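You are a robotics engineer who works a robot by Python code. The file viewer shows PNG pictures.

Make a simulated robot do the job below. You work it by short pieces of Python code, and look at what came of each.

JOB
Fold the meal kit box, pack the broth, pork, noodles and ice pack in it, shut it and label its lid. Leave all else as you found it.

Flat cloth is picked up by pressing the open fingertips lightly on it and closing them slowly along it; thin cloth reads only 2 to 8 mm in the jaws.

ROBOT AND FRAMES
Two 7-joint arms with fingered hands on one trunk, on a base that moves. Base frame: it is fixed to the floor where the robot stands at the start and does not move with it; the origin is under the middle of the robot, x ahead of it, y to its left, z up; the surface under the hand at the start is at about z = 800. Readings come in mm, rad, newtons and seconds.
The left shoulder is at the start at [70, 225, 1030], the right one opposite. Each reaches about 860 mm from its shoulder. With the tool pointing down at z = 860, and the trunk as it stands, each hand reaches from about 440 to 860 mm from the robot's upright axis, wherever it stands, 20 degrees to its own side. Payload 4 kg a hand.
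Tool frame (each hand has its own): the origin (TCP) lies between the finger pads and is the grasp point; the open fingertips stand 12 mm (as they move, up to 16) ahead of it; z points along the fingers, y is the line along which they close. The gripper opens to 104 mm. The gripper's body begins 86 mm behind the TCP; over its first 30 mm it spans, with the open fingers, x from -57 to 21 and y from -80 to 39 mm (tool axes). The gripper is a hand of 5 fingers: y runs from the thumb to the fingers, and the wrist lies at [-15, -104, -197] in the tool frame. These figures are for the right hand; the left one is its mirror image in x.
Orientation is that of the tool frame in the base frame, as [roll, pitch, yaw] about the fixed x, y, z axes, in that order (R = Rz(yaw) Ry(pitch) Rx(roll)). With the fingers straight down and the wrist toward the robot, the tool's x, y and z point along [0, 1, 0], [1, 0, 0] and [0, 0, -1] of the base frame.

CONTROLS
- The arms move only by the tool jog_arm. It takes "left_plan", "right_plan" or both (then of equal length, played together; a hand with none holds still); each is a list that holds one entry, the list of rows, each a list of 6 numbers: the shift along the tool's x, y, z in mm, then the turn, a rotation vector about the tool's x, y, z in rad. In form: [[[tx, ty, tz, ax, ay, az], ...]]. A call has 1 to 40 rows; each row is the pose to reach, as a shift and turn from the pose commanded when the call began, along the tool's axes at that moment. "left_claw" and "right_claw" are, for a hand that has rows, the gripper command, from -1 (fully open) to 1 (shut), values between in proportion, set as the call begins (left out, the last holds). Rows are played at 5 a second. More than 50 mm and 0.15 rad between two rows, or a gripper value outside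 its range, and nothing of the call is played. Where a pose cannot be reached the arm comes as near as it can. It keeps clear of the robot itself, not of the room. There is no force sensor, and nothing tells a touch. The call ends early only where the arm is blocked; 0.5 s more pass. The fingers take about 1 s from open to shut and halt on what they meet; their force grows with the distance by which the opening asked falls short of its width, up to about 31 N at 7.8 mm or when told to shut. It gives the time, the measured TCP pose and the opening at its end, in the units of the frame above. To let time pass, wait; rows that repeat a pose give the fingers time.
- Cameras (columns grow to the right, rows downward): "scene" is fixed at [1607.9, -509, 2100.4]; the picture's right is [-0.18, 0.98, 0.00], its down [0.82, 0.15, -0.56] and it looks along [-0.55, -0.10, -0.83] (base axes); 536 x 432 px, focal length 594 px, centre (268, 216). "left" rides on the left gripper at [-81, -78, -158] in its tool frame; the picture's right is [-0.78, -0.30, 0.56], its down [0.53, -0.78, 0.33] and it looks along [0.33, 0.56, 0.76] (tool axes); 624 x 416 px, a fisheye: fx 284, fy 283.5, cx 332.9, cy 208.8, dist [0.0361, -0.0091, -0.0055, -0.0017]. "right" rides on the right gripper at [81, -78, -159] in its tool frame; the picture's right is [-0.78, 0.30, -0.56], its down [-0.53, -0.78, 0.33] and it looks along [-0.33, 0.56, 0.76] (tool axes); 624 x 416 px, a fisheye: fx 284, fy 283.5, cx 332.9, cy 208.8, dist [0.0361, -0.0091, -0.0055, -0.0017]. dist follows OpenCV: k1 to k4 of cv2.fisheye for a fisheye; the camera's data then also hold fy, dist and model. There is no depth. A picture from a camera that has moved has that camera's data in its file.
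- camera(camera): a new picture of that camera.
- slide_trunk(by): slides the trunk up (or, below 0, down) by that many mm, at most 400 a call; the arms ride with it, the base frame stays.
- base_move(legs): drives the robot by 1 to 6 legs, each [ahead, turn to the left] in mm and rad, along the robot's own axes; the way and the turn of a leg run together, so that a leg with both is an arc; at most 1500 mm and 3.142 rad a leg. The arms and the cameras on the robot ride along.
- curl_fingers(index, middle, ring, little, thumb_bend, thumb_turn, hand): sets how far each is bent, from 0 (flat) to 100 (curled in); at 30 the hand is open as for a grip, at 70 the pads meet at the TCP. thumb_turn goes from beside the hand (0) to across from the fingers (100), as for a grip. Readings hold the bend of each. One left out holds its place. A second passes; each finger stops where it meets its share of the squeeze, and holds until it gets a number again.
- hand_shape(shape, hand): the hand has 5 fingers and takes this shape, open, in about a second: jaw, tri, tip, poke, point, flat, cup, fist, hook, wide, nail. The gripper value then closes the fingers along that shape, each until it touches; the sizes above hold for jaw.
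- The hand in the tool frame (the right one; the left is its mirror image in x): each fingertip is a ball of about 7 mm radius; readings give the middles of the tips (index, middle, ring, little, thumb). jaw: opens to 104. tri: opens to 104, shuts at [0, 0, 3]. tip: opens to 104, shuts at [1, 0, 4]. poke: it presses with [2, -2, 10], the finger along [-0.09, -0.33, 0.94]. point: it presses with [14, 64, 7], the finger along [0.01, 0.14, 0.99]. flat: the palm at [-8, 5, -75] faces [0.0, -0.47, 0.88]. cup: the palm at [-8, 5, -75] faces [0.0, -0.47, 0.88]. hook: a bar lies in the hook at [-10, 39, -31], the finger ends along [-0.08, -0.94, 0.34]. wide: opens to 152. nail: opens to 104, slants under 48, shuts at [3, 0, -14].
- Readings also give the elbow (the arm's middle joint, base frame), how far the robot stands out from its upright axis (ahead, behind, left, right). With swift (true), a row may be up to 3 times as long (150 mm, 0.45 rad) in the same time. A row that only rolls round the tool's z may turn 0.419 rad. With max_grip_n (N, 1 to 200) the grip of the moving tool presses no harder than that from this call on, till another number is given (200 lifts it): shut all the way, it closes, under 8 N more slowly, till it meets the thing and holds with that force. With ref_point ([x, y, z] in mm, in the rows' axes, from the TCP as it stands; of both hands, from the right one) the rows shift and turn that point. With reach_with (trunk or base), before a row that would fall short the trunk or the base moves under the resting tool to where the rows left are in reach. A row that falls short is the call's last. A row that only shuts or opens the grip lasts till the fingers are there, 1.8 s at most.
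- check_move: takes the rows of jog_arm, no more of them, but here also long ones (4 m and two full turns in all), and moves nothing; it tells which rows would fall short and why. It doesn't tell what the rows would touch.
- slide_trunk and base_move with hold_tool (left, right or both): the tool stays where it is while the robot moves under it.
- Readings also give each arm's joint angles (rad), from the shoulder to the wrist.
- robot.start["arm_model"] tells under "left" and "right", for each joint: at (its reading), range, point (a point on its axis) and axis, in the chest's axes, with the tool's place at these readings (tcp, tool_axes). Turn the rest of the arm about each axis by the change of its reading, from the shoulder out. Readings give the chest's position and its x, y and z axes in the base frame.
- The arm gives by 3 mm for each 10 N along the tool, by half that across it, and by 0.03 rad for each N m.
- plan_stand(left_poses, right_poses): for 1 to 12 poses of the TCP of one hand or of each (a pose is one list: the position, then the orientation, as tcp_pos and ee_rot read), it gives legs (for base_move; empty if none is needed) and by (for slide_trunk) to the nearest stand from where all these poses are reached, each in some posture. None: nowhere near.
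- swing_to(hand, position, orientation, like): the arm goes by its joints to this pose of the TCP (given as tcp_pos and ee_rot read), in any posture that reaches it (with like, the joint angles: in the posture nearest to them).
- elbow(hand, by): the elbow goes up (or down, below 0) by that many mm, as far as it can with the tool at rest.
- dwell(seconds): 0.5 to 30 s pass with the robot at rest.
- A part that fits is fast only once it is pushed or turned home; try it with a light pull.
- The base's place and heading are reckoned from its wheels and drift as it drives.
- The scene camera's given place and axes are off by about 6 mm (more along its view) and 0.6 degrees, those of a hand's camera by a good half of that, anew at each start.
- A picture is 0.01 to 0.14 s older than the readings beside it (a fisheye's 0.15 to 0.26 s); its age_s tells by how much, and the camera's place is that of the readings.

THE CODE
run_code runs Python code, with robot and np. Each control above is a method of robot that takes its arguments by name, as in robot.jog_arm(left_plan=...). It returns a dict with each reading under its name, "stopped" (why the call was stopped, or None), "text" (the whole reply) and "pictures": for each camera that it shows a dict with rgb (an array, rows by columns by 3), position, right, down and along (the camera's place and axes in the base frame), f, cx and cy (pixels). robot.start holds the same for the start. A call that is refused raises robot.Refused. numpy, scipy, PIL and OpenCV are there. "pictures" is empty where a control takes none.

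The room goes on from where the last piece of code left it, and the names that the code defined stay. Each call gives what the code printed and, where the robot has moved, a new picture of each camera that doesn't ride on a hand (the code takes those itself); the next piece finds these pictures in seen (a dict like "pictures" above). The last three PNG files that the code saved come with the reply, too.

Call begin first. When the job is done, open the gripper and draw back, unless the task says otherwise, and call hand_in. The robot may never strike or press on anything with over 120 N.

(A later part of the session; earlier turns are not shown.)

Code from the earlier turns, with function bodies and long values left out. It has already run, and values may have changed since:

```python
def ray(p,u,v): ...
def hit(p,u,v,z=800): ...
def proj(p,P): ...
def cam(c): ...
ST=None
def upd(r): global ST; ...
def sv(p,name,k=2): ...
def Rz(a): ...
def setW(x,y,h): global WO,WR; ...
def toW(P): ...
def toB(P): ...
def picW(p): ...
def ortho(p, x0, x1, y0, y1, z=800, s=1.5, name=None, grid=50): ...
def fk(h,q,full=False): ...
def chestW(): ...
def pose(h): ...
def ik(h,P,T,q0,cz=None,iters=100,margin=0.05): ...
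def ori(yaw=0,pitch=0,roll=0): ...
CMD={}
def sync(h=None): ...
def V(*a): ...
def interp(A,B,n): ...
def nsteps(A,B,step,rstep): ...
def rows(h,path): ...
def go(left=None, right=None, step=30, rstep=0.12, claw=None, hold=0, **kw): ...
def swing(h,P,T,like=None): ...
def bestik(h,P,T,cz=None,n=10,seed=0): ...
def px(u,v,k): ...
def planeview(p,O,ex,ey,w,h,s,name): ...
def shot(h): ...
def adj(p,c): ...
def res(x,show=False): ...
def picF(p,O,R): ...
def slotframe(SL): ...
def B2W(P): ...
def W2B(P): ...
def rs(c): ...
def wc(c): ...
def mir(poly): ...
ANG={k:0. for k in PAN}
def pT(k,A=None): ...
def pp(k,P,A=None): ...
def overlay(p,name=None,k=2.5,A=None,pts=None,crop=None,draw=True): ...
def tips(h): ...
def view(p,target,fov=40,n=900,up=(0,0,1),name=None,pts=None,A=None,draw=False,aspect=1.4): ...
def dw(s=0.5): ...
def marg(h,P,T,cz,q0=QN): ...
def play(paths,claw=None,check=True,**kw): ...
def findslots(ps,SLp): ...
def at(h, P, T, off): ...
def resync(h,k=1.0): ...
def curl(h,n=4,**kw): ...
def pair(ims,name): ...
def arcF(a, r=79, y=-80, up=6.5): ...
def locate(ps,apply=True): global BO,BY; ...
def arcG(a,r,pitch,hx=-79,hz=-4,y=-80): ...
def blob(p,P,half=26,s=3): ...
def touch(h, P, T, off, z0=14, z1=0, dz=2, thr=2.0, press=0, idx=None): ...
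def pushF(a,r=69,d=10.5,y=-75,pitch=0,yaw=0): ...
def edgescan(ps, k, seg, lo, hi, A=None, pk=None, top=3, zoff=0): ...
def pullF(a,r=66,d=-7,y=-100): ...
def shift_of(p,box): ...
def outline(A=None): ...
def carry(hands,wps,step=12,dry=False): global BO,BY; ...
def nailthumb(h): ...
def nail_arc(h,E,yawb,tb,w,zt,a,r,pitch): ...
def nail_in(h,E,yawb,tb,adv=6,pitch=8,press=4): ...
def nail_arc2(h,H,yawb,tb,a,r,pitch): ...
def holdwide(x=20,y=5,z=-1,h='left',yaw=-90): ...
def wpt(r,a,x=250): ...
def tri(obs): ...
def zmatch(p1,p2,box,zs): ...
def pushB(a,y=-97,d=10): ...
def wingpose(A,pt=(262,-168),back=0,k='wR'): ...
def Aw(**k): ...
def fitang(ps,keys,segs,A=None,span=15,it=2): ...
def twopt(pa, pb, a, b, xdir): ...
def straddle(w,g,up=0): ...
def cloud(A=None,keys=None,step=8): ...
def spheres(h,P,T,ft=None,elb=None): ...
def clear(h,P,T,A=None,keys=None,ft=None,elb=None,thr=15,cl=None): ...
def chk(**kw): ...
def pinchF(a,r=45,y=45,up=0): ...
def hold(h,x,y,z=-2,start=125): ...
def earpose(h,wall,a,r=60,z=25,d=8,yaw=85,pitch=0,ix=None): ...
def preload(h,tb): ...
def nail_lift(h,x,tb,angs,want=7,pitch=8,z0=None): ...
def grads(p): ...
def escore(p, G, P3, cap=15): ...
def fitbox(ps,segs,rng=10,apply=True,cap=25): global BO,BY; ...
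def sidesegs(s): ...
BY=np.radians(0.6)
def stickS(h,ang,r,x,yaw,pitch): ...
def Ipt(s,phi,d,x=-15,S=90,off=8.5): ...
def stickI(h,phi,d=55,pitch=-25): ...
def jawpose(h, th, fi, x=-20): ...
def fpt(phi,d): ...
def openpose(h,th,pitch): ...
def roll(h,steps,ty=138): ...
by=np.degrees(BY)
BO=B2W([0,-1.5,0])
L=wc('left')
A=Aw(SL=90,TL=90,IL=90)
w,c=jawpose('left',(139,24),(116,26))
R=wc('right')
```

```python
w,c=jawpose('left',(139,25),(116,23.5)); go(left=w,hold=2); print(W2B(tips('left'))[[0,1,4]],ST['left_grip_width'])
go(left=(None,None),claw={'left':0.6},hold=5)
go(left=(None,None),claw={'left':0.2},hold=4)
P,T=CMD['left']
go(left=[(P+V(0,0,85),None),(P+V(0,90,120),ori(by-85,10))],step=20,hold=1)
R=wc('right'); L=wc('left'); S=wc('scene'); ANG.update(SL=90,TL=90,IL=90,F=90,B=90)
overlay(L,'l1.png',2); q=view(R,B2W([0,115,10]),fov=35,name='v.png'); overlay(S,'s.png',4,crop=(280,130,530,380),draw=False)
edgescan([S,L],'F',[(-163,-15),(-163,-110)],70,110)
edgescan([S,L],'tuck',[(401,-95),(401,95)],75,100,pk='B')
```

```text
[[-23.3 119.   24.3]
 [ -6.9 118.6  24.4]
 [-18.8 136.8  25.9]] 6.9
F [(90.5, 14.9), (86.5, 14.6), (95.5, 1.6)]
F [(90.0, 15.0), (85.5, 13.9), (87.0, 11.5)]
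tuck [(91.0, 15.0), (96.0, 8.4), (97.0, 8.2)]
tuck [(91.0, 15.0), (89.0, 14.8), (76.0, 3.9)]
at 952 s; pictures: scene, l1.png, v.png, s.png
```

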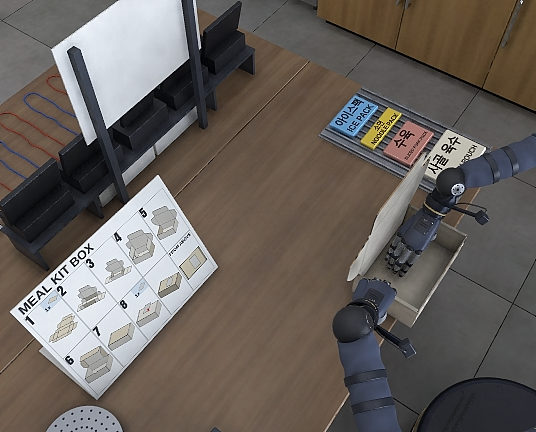

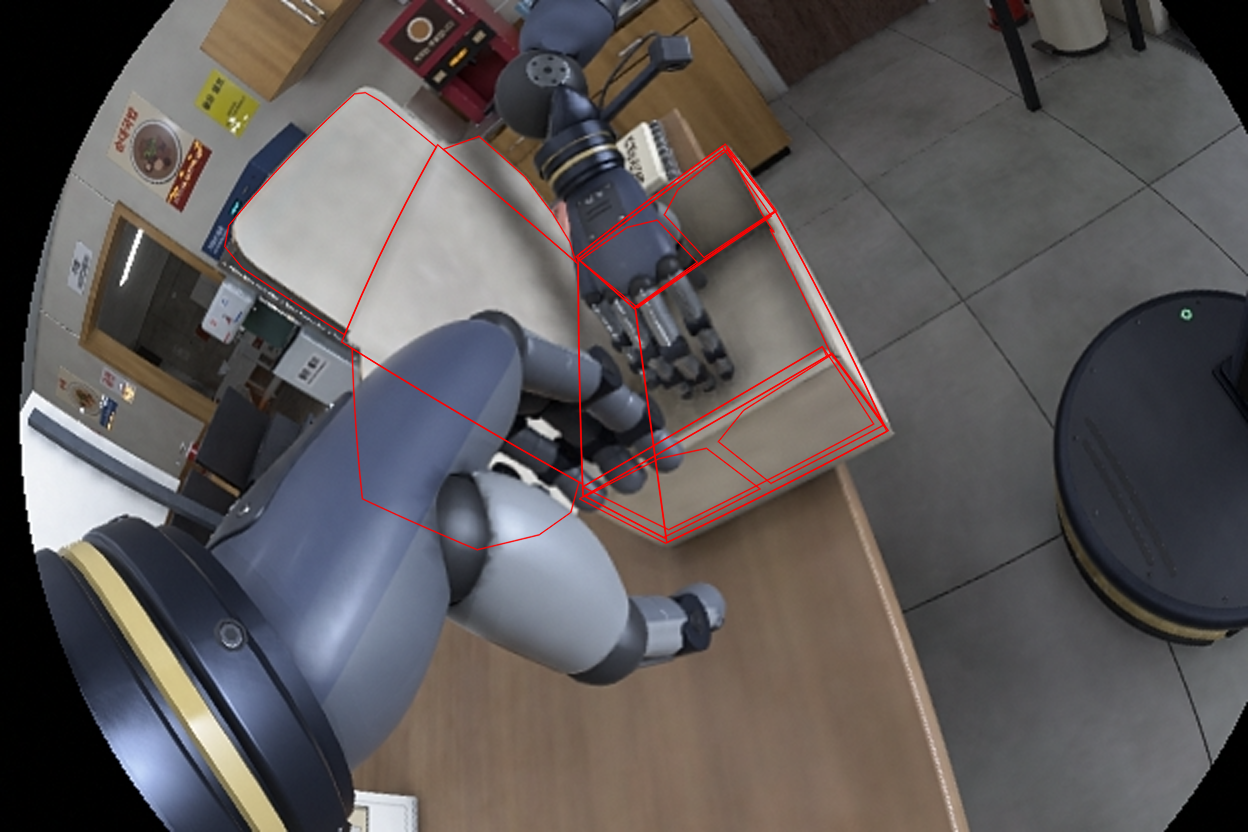

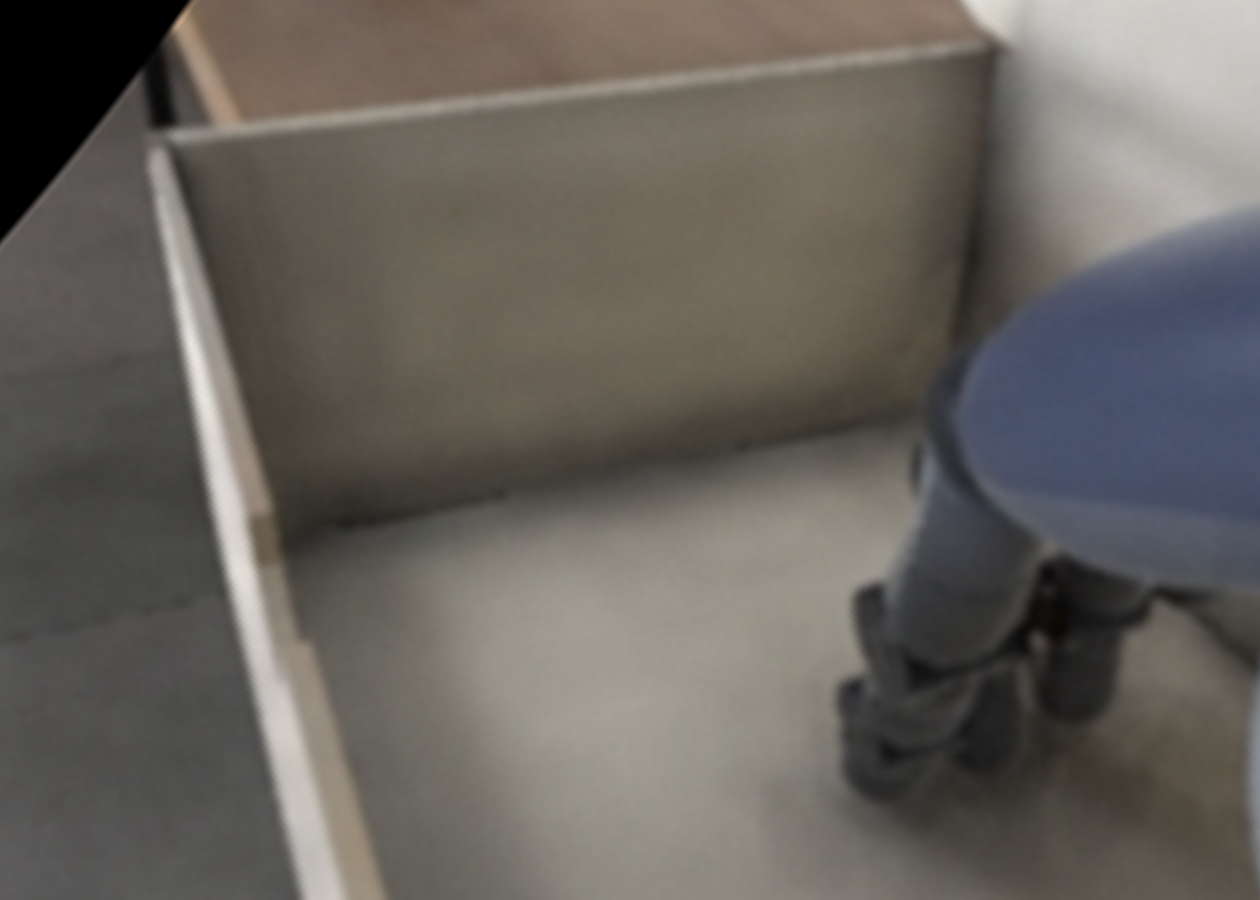

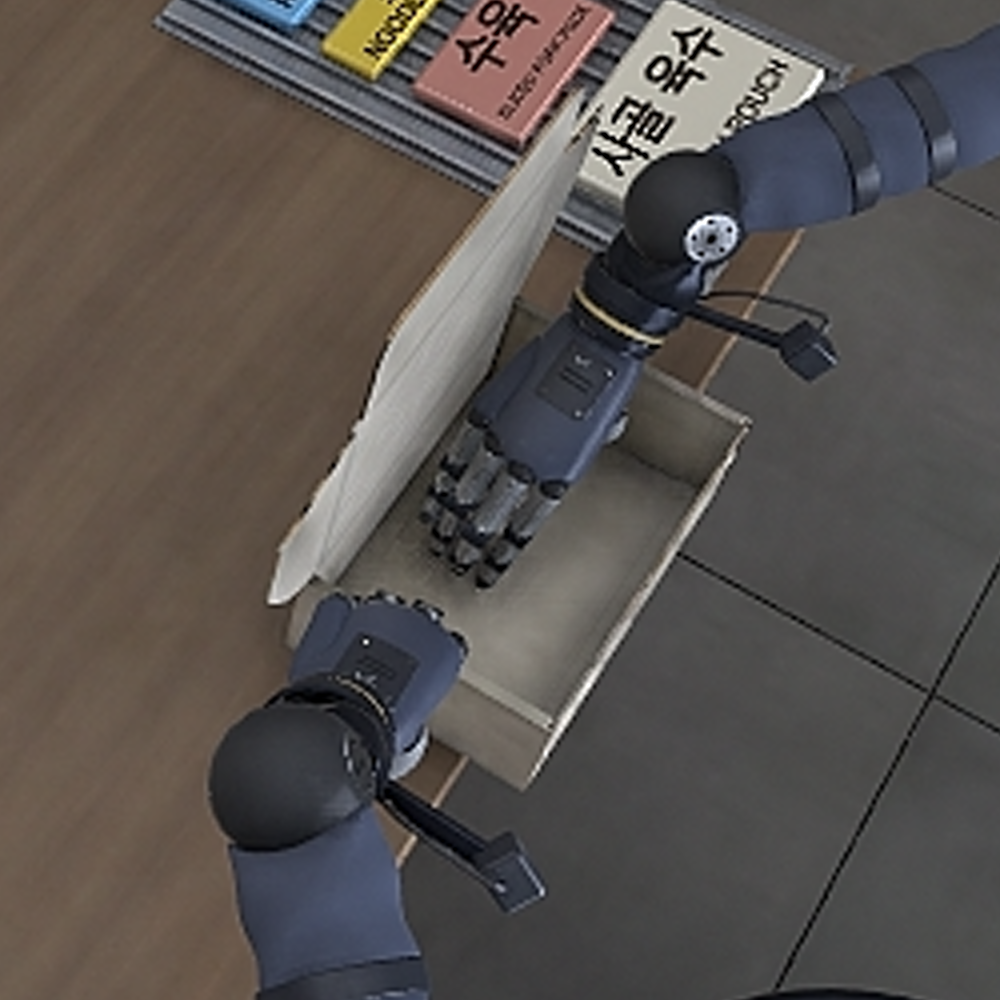

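```python
def sidepinch(h,z=58,x=-22):
    sy=-1 if h=='right' else 1
    return (B2W([x,sy*126,z]),ori(np.degrees(BY)-sy*90,0))
P,T=CMD['right']
go(right=[(P+V(-8,0,25),None),(P+V(-22,0,120),None)],step=20)
go(right=sidepinch('right',120),left=sidepinch('left',120),claw={'right':0.25,'left':0.25},step=20,hold=2); resync('right',0.7); resync('left',0.7)
go(right=sidepinch('right'),left=sidepinch('left'),step=15,hold=1)
go(right=(None,None),left=(None,None),claw={'right':1,'left':1},hold=8,max_grip_n=10)
print(ST['left_grip_width'],ST['right_grip_width'])
d=V(120,-12,0)
go(right=(CMD['right'][0]+d,None),left=(CMD['left'][0]+d,None),step=12,hold=1); BO=BO+d
go(right=(None,None),left=(None,None),claw={'right':0.25,'left':0.25},hold=5,max_grip_n=200)
go(right=[sidepinch('right',125),(V(470,-330,985),ori(50,0))],left=[sidepinch('left',125),(V(400,200,985),ori(-60,0))],step=22,hold=1)
S=wc('scene'); L=wc('left'); R=wc('right')
overlay(S,'s.png',4,crop=(230,80,530,380)); overlay(L,'l.png',2); overlay(R,'r.png',2)
```

```text
6.7 8.7
at 972 s; pictures: scene, s.png, l.png, r.png
```

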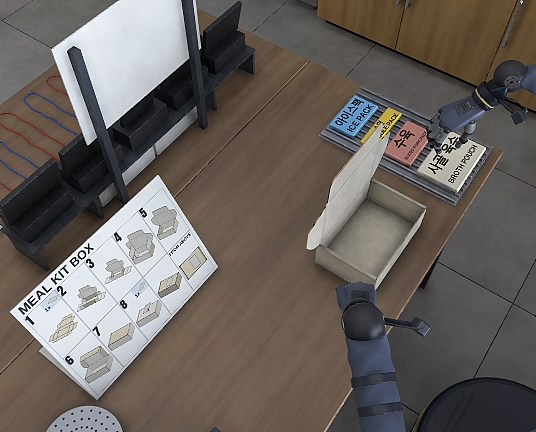

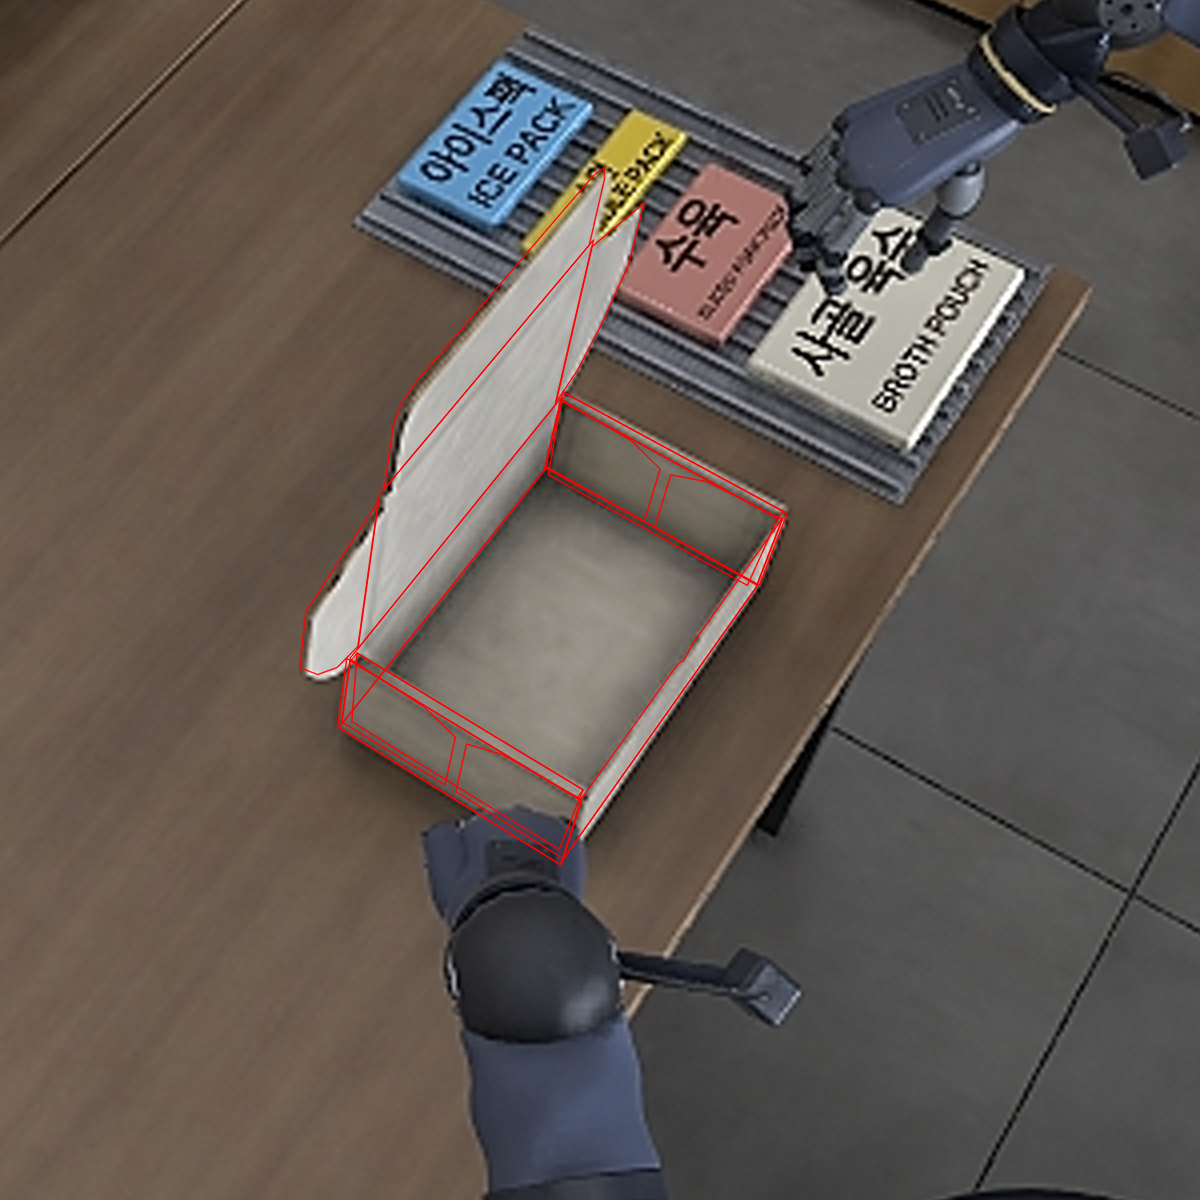

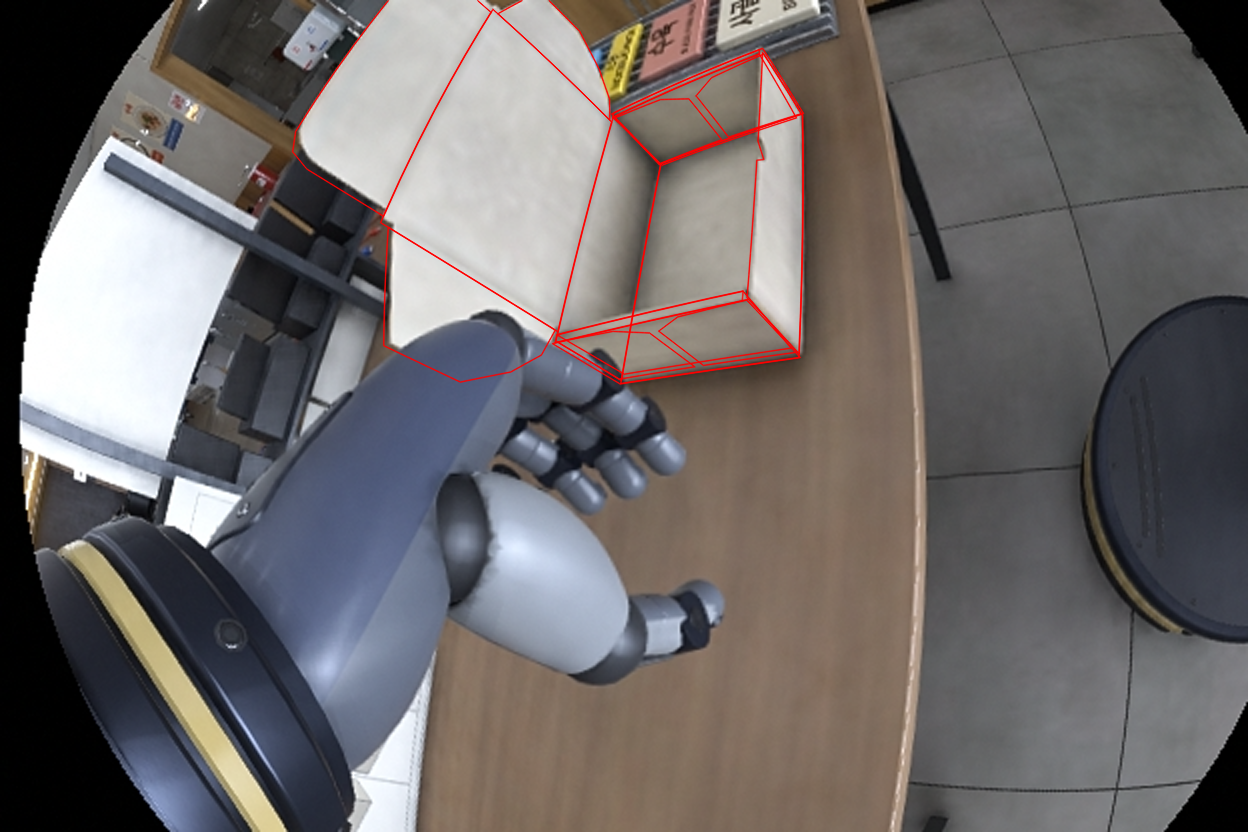

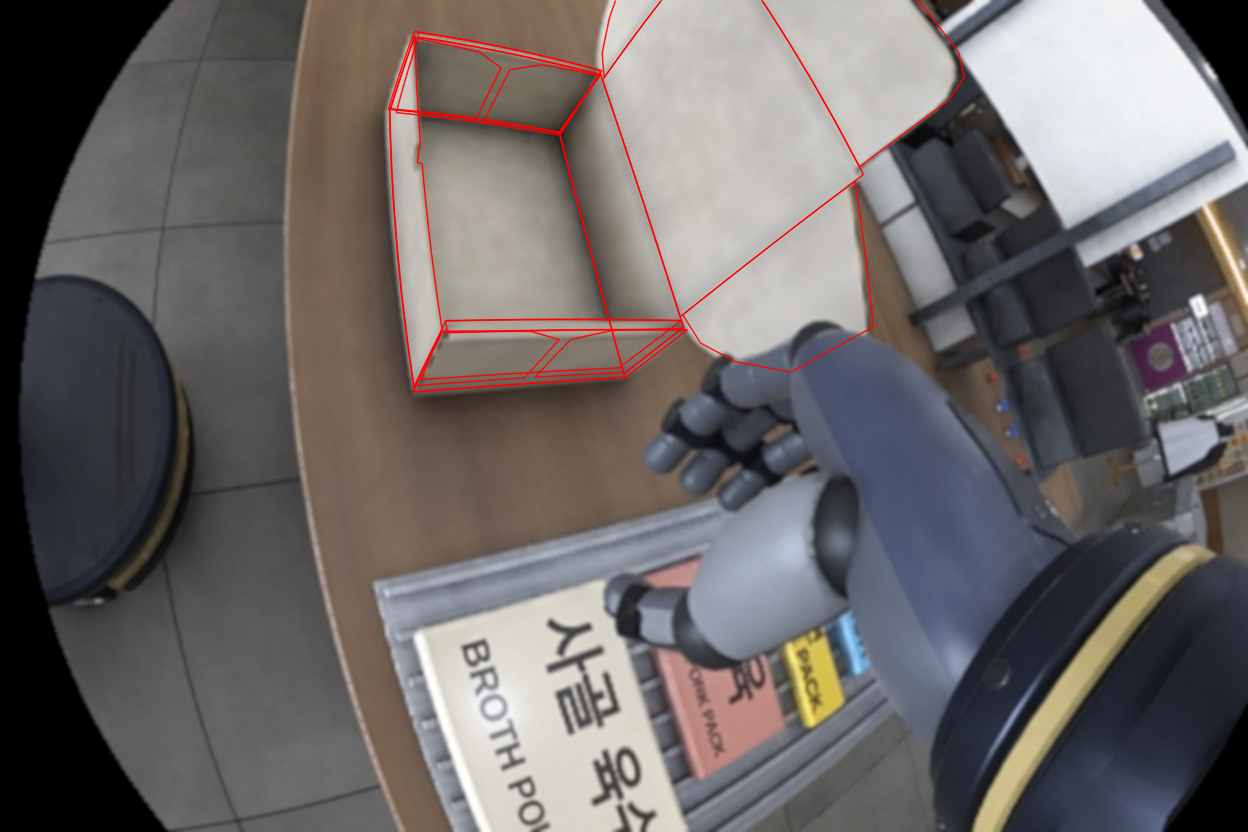

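```python
c0=chestW()[0]; print(c0, ST['trunk travel left (down, up)'])
for ax in (-30,20,70):
  for cz in (1130,1207):
    d=V(c0[0]-ax,0,0)
    print(ax,cz,[round(marg('right',V(*p)+d,ori(y,0),cz)[0],2) for p,y in [((471,-449,815),1),((471,-449,930),1),((519,-81,930),0),((519,-81,805),0),((478,-81,840),0),((597,-435,825),1),((687,-438,825),1),((775,-430,825),1),((775,-430,930),1)]])
```

```text
[ -88.7   -0.5 1207.9] [-702.0, 238.0]
-30 1130 [np.float64(0.69), np.float64(0.62), np.float64(0.55), np.float64(0.64), np.float64(0.48), np.float64(1.13), np.float64(0.82), -1, -1]
-30 1207 [np.float64(0.8), np.float64(0.65), np.float64(0.6), np.float64(0.75), np.float64(0.58), np.float64(1.23), np.float64(0.63), -1, -1]
20 1130 [np.float64(0.54), np.float64(0.46), np.float64(0.4), np.float64(0.48), np.float64(0.31), np.float64(0.91), np.float64(1.14), np.float64(0.44), np.float64(0.58)]
20 1207 [np.float64(0.66), np.float64(0.5), np.float64(0.43), np.float64(0.61), np.float64(0.42), np.float64(1.02), np.float64(1.01), -1, np.float64(0.51)]
70 1130 [np.float64(0.4), np.float64(0.33), np.float64(0.23), np.float64(0.33), np.float64(0.16), np.float64(0.73), np.float64(1.09), np.float64(0.93), np.float64(0.96)]
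70 1207 [np.float64(0.53), np.float64(0.36), np.float64(0.27), np.float64(0.46), np.float64(0.28), np.float64(0.84), np.float64(1.2), np.float64(0.77), np.float64(0.96)]
at 972 s; pictures: none, as the robot has not moved
```

```python
upd(robot.base_move(legs=[[80,0]])); sync(); print(chestW()[0])
upd(robot.hand_shape(shape='wide',hand='right')); dw(1.5)
go(right=(V(470,-450,930),ori(1,0)),claw={'right':-1},step=25,hold=2); resync('right',0.7)
print(ST['right_fingertips'],ST['right_grip_width'])
R=wc('right'); S=wc('scene'); L=wc('left')
ortho(R,380,680,-580,-320,z=834,s=4,name='o.png',grid=20)
overlay(R,'r.png',2)
```

```text
[  -5.5   -0.3 1207.4]
[[5.4, 82.3, -14.2], [-10.7, 82.6, -12.7], [-27.9, 82.7, -17.0], [-46.0, 78.0, -38.4], [-0.8, -84.2, -15.0]] 151.8
at 978 s; pictures: scene, o.png, r.png
```

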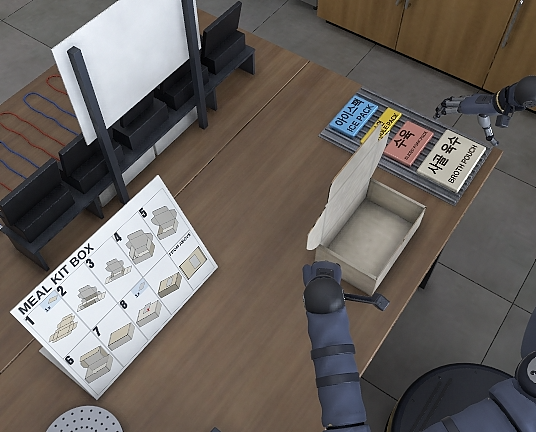

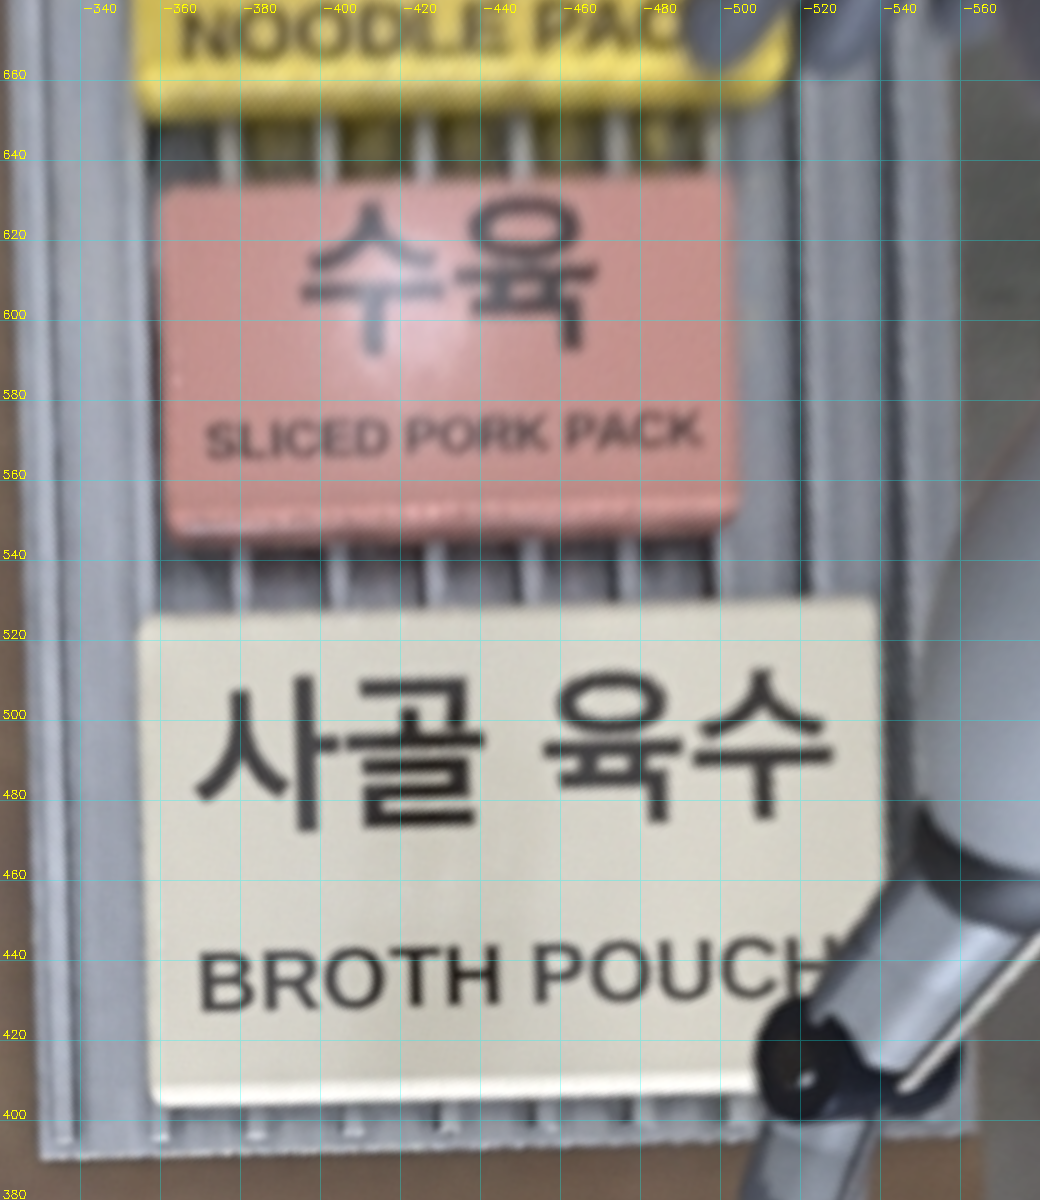

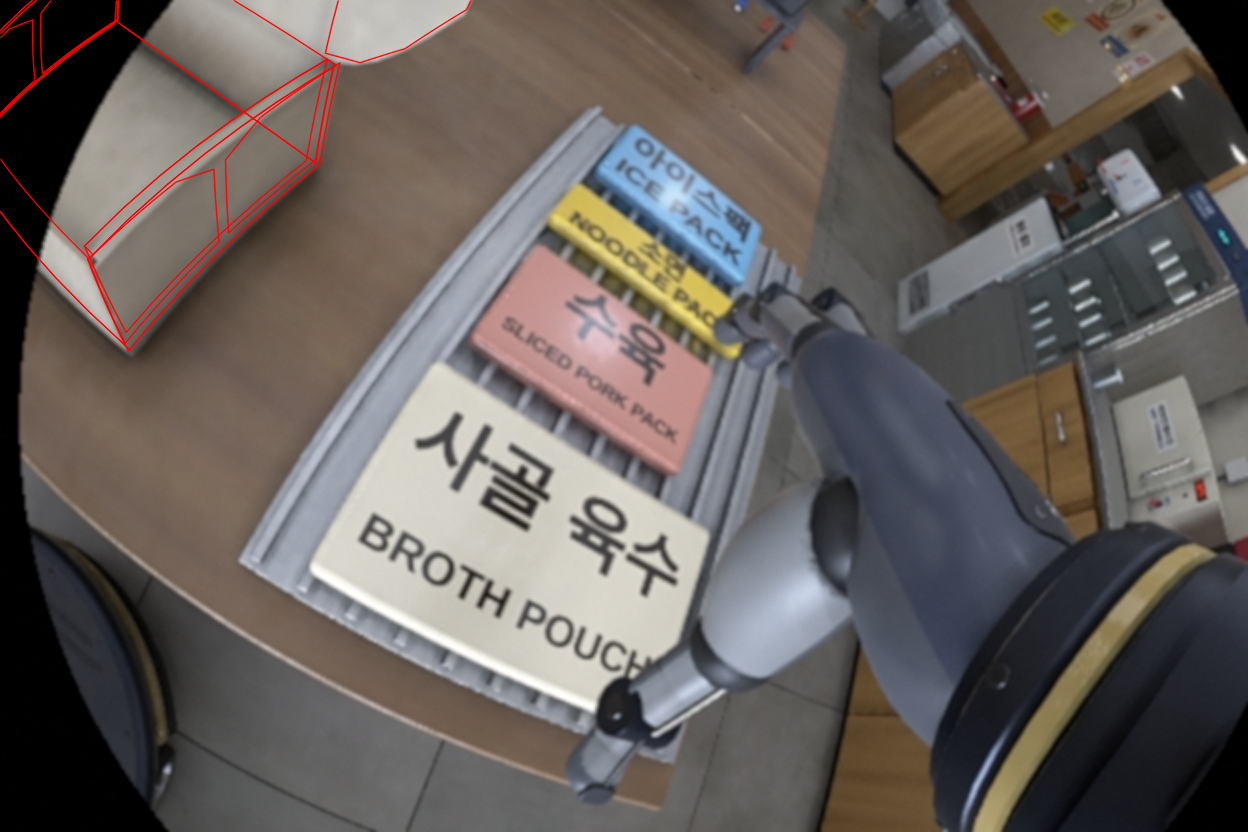

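```python
go(right=(None,None),claw={'right':-0.685},hold=5)
ft=np.array(ST['right_fingertips']); print(ft,ST['right_grip_width'])
def midoff(h):
    ft=np.array(ST[h+'_fingertips']); f=ft[:2].mean(0); return V(ft[4][0],(f[1]+ft[4][1])/2,(f[2]+ft[4][2])/2)
mo=midoff('right'); Tg=ori(1.5,0)
go(right=at('right',V(466.5,-449,850),Tg,mo),step=20,hold=2); resync('right',0.8); go(right=at('right',V(466.5,-449,848),Tg,mo),hold=2)
print(tips('right'))
R=wc('right'); S=wc('scene'); L=wc('left')
overlay(R,'r.png',2,pts=tips('right')*V(1,1,0)+V(0,0,834),draw=False)
q=view(S,V(480,-449,850),fov=11,name='v.png'); 
```

```text
[[  6.6  69.9  -4.7]
 [-11.3  71.   -3.2]
 [-27.2  71.7  -6.3]
 [-42.8  67.4 -27.5]
 [  0.2 -72.4  -5.1]] 129.0
[[ 536.9 -441.5  848.6]
 [ 538.4 -459.4  847.1]
 [ 539.5 -475.3  850.3]
 [ 535.6 -490.9  871.6]
 [ 394.8 -451.1  849.2]]
at 983 s; pictures: scene, r.png, v.png
```

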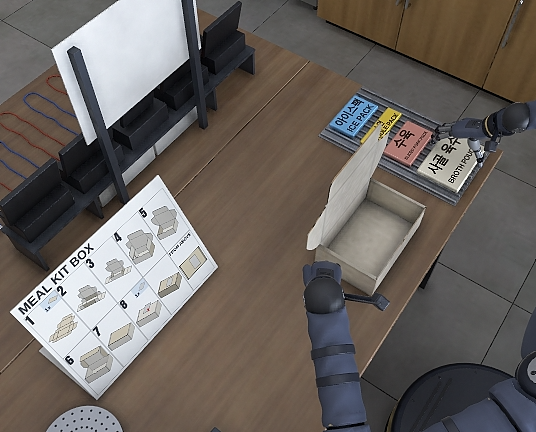

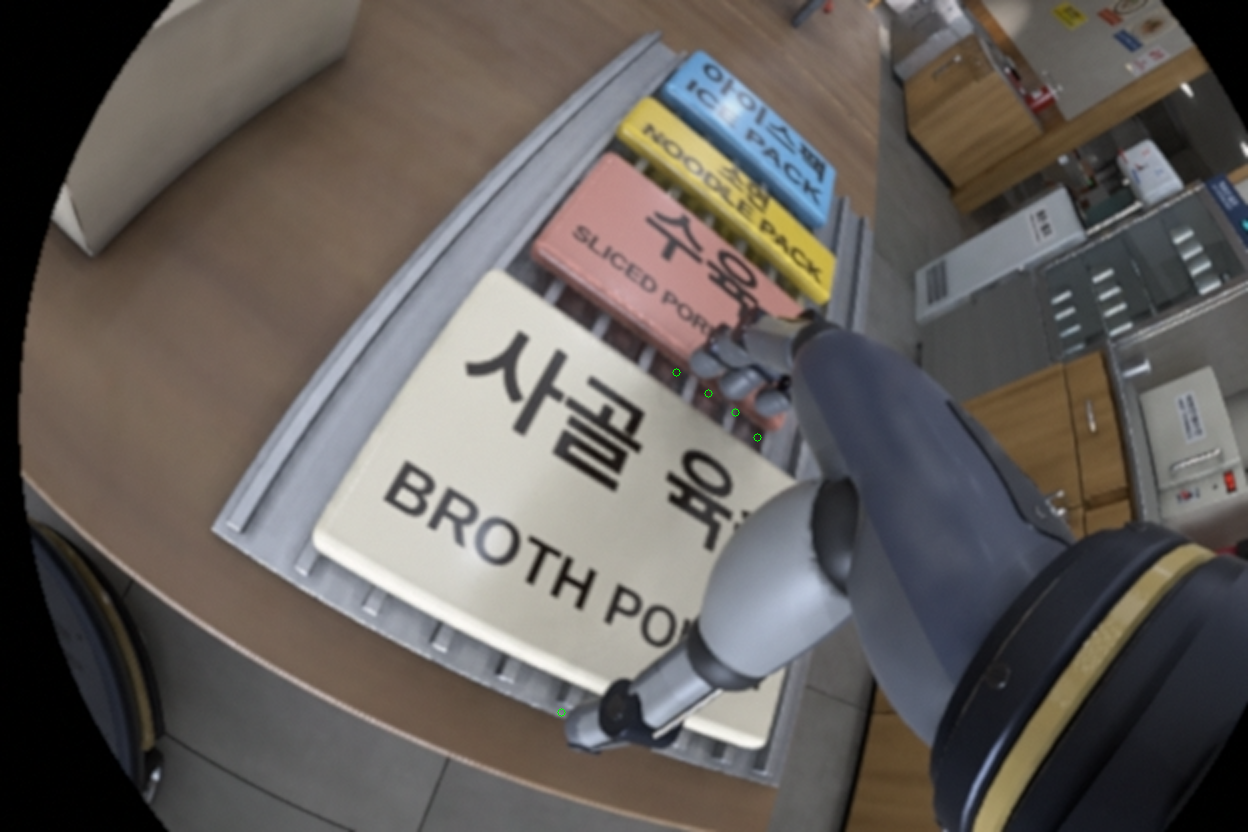

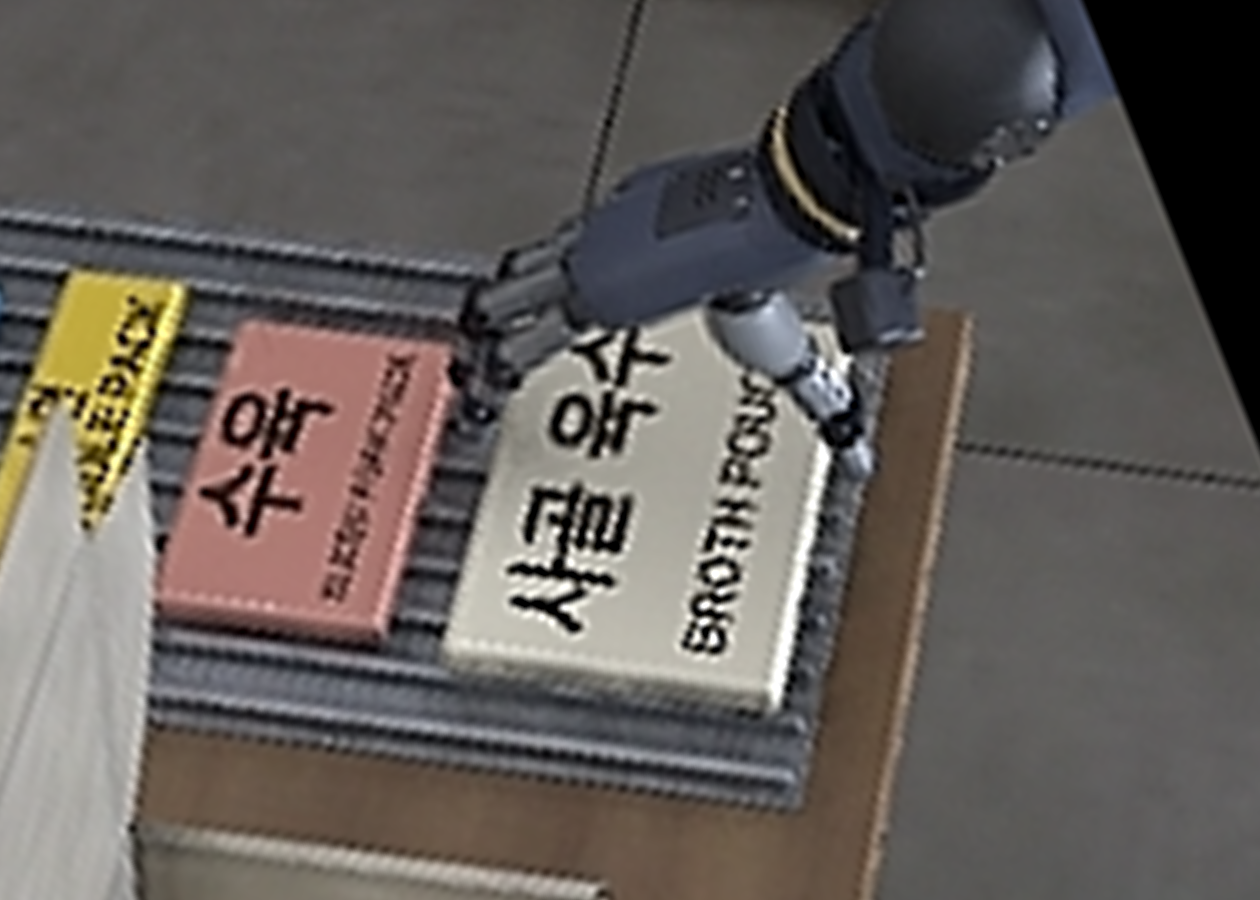

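```python
go(right=at('right',V(467,-448,821.5),Tg,mo),step=7,hold=2); print(tips('right'))
go(right=(None,None),claw={'right':1},hold=8); print(tips('right'),ST['right_grip_width'])
P,T=CMD['right']
go(right=(P+V(0,0,28),None),step=6,hold=3); print(tips('right'),ST['right_grip_width'])
R=wc('right'); S=wc('scene'); L=wc('left')
overlay(R,'r.png',2,draw=False)
q=view(S,V(480,-449,850),fov=11,name='v.png'); 
```

```text
[[ 539.1 -439.6  824.1]
 [ 539.5 -457.2  823.4]
 [ 539.6 -473.3  825.8]
 [ 535.7 -489.   847.1]
 [ 394.7 -450.5  824.3]]
right err [-1.2 -0.4  3.6] 0.006
[[ 532.2 -439.7  823.1]
 [ 532.9 -457.4  820.9]
 [ 532.8 -473.6  823.9]
 [ 528.6 -489.8  842.6]
 [ 406.1 -450.5  820.2]] 118.5
[[ 533.5 -441.5  846.7]
 [ 533.  -459.2  845.3]
 [ 533.7 -474.8  848.6]
 [ 529.5 -491.   867.3]
 [ 406.4 -450.9  845.3]] 116.9
at 989 s; pictures: scene, r.png, v.png
```

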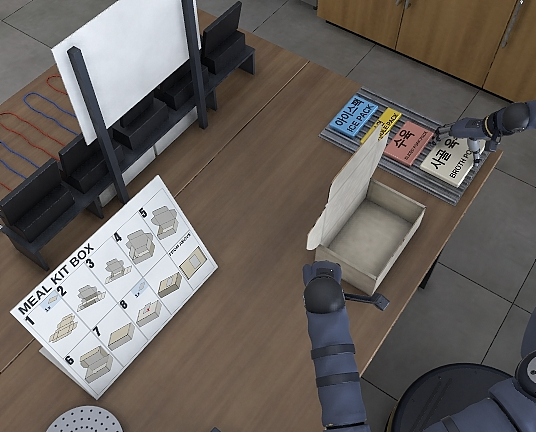

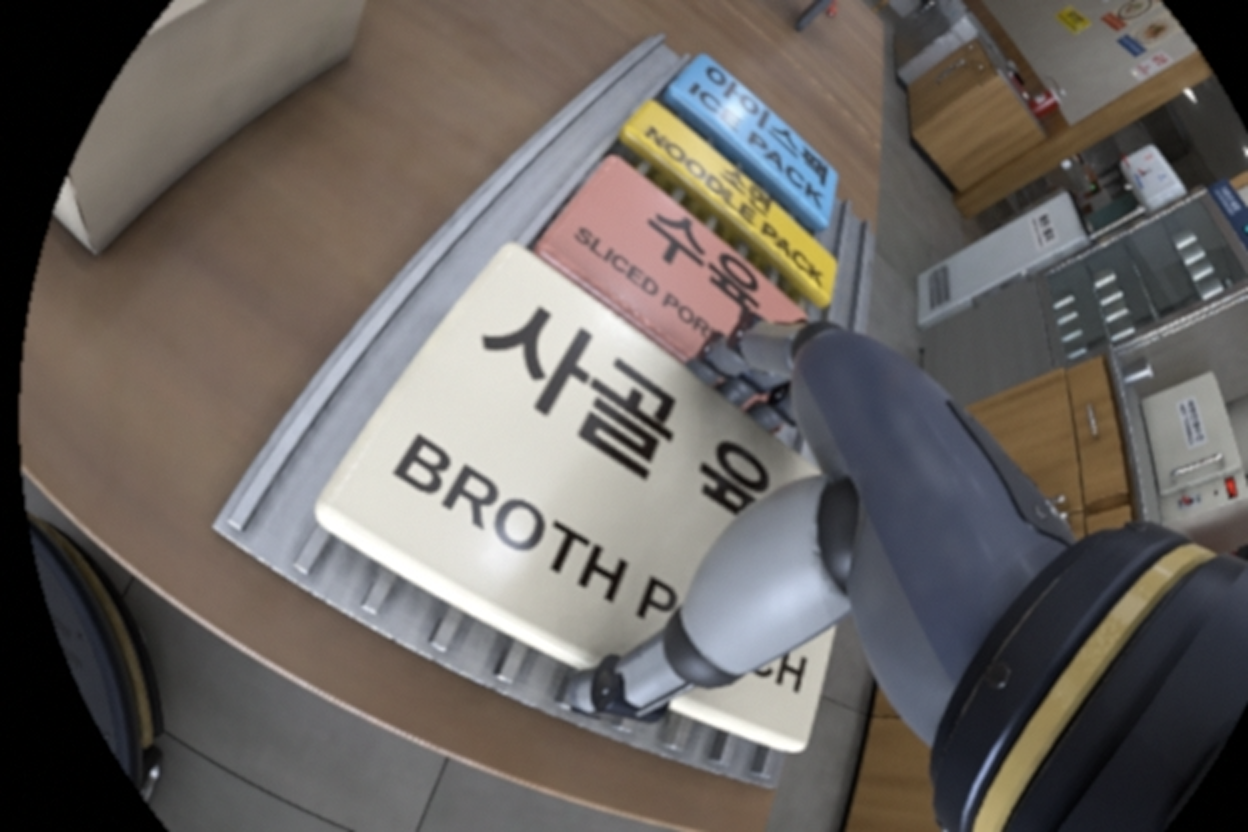

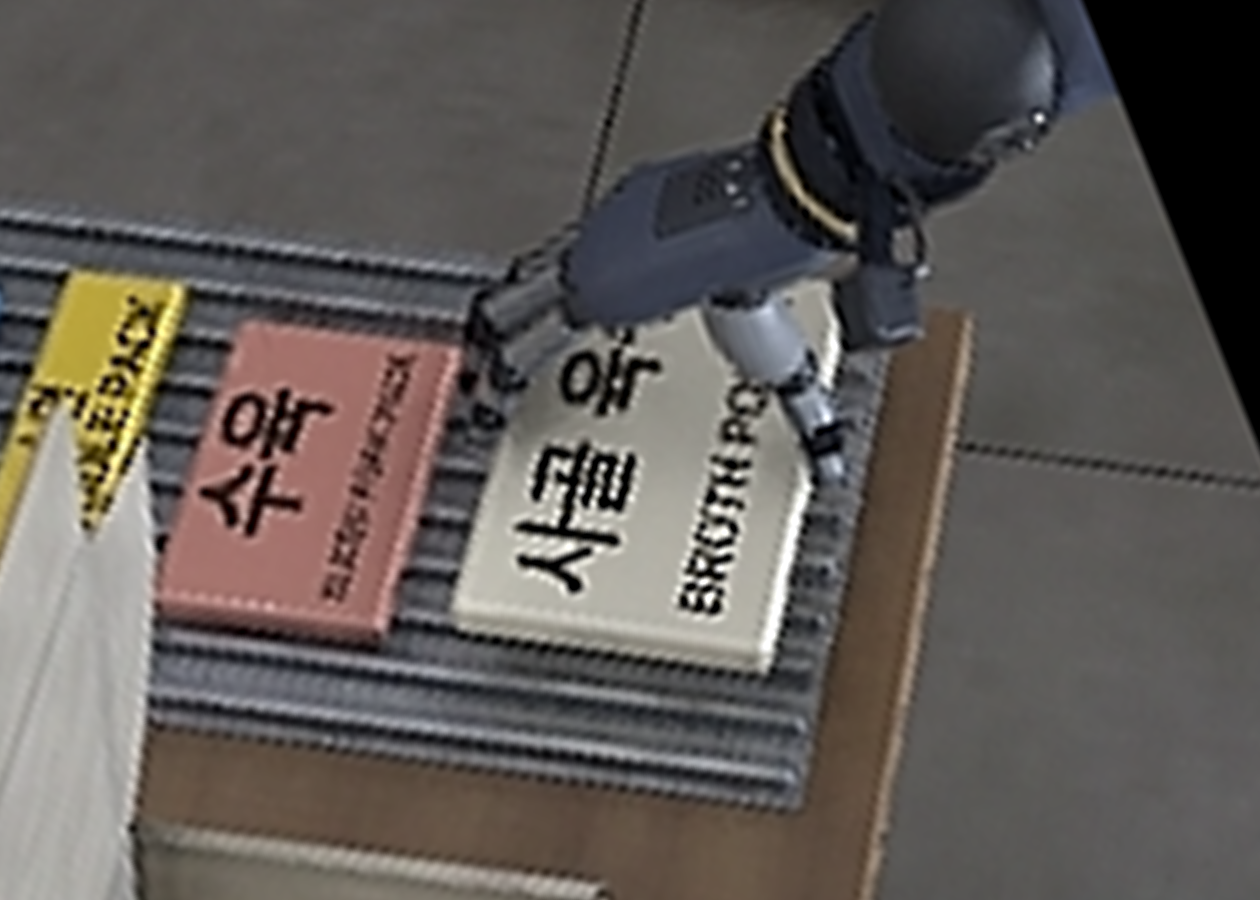

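```python
mo=midoff('right'); print(mo)
def boxsegs():
    return [('F',(-163,-120),(-163,-15)),('F',(-163,15),(-163,120)),('F',(-80,-120),(-80,0)),('F',(-80,0),(-80,120)),('SL',(-80,212),(80,212)),('SR',(-80,-212),(80,-212)),('SL',(-80,127),(80,127)),('SR',(-80,-127),(80,-127)),('wL',(236,190),(295,190)),('wR',(236,-190),(295,-190))]
go(right=[at('right',V(470,-449,915),Tg,mo),at('right',V(505,-400,925),Tg,mo),at('right',B2W([-8,0,120]),ori(by,0),mo)],step=18,hold=2); resync('right',0.8)
print(ST['right_grip_width'],ST['right_joint angles'])
R=wc('right'); S=wc('scene'); L=wc('left')
fitbox([R],boxsegs(),rng=6,apply=False); fitbox([L],boxsegs(),rng=6,apply=False); fitbox([S],boxsegs(),rng=6,apply=False)
overlay(R,'r.png',2); overlay(L,'l.png',2)
```

```text
[ 0.8  2.1 -0.4]
116.5 [1.3, 0.616, -1.536, 2.014, 0.679, -1.449, 1.431]
fit [-3.5 -2.   1.1] score 9.3
fit [-2.5 -2.   1.5] score 11.5
fit [ 0.  -6.5  1.2] score 16.1
at 994 s; pictures: scene, r.png, l.png
```

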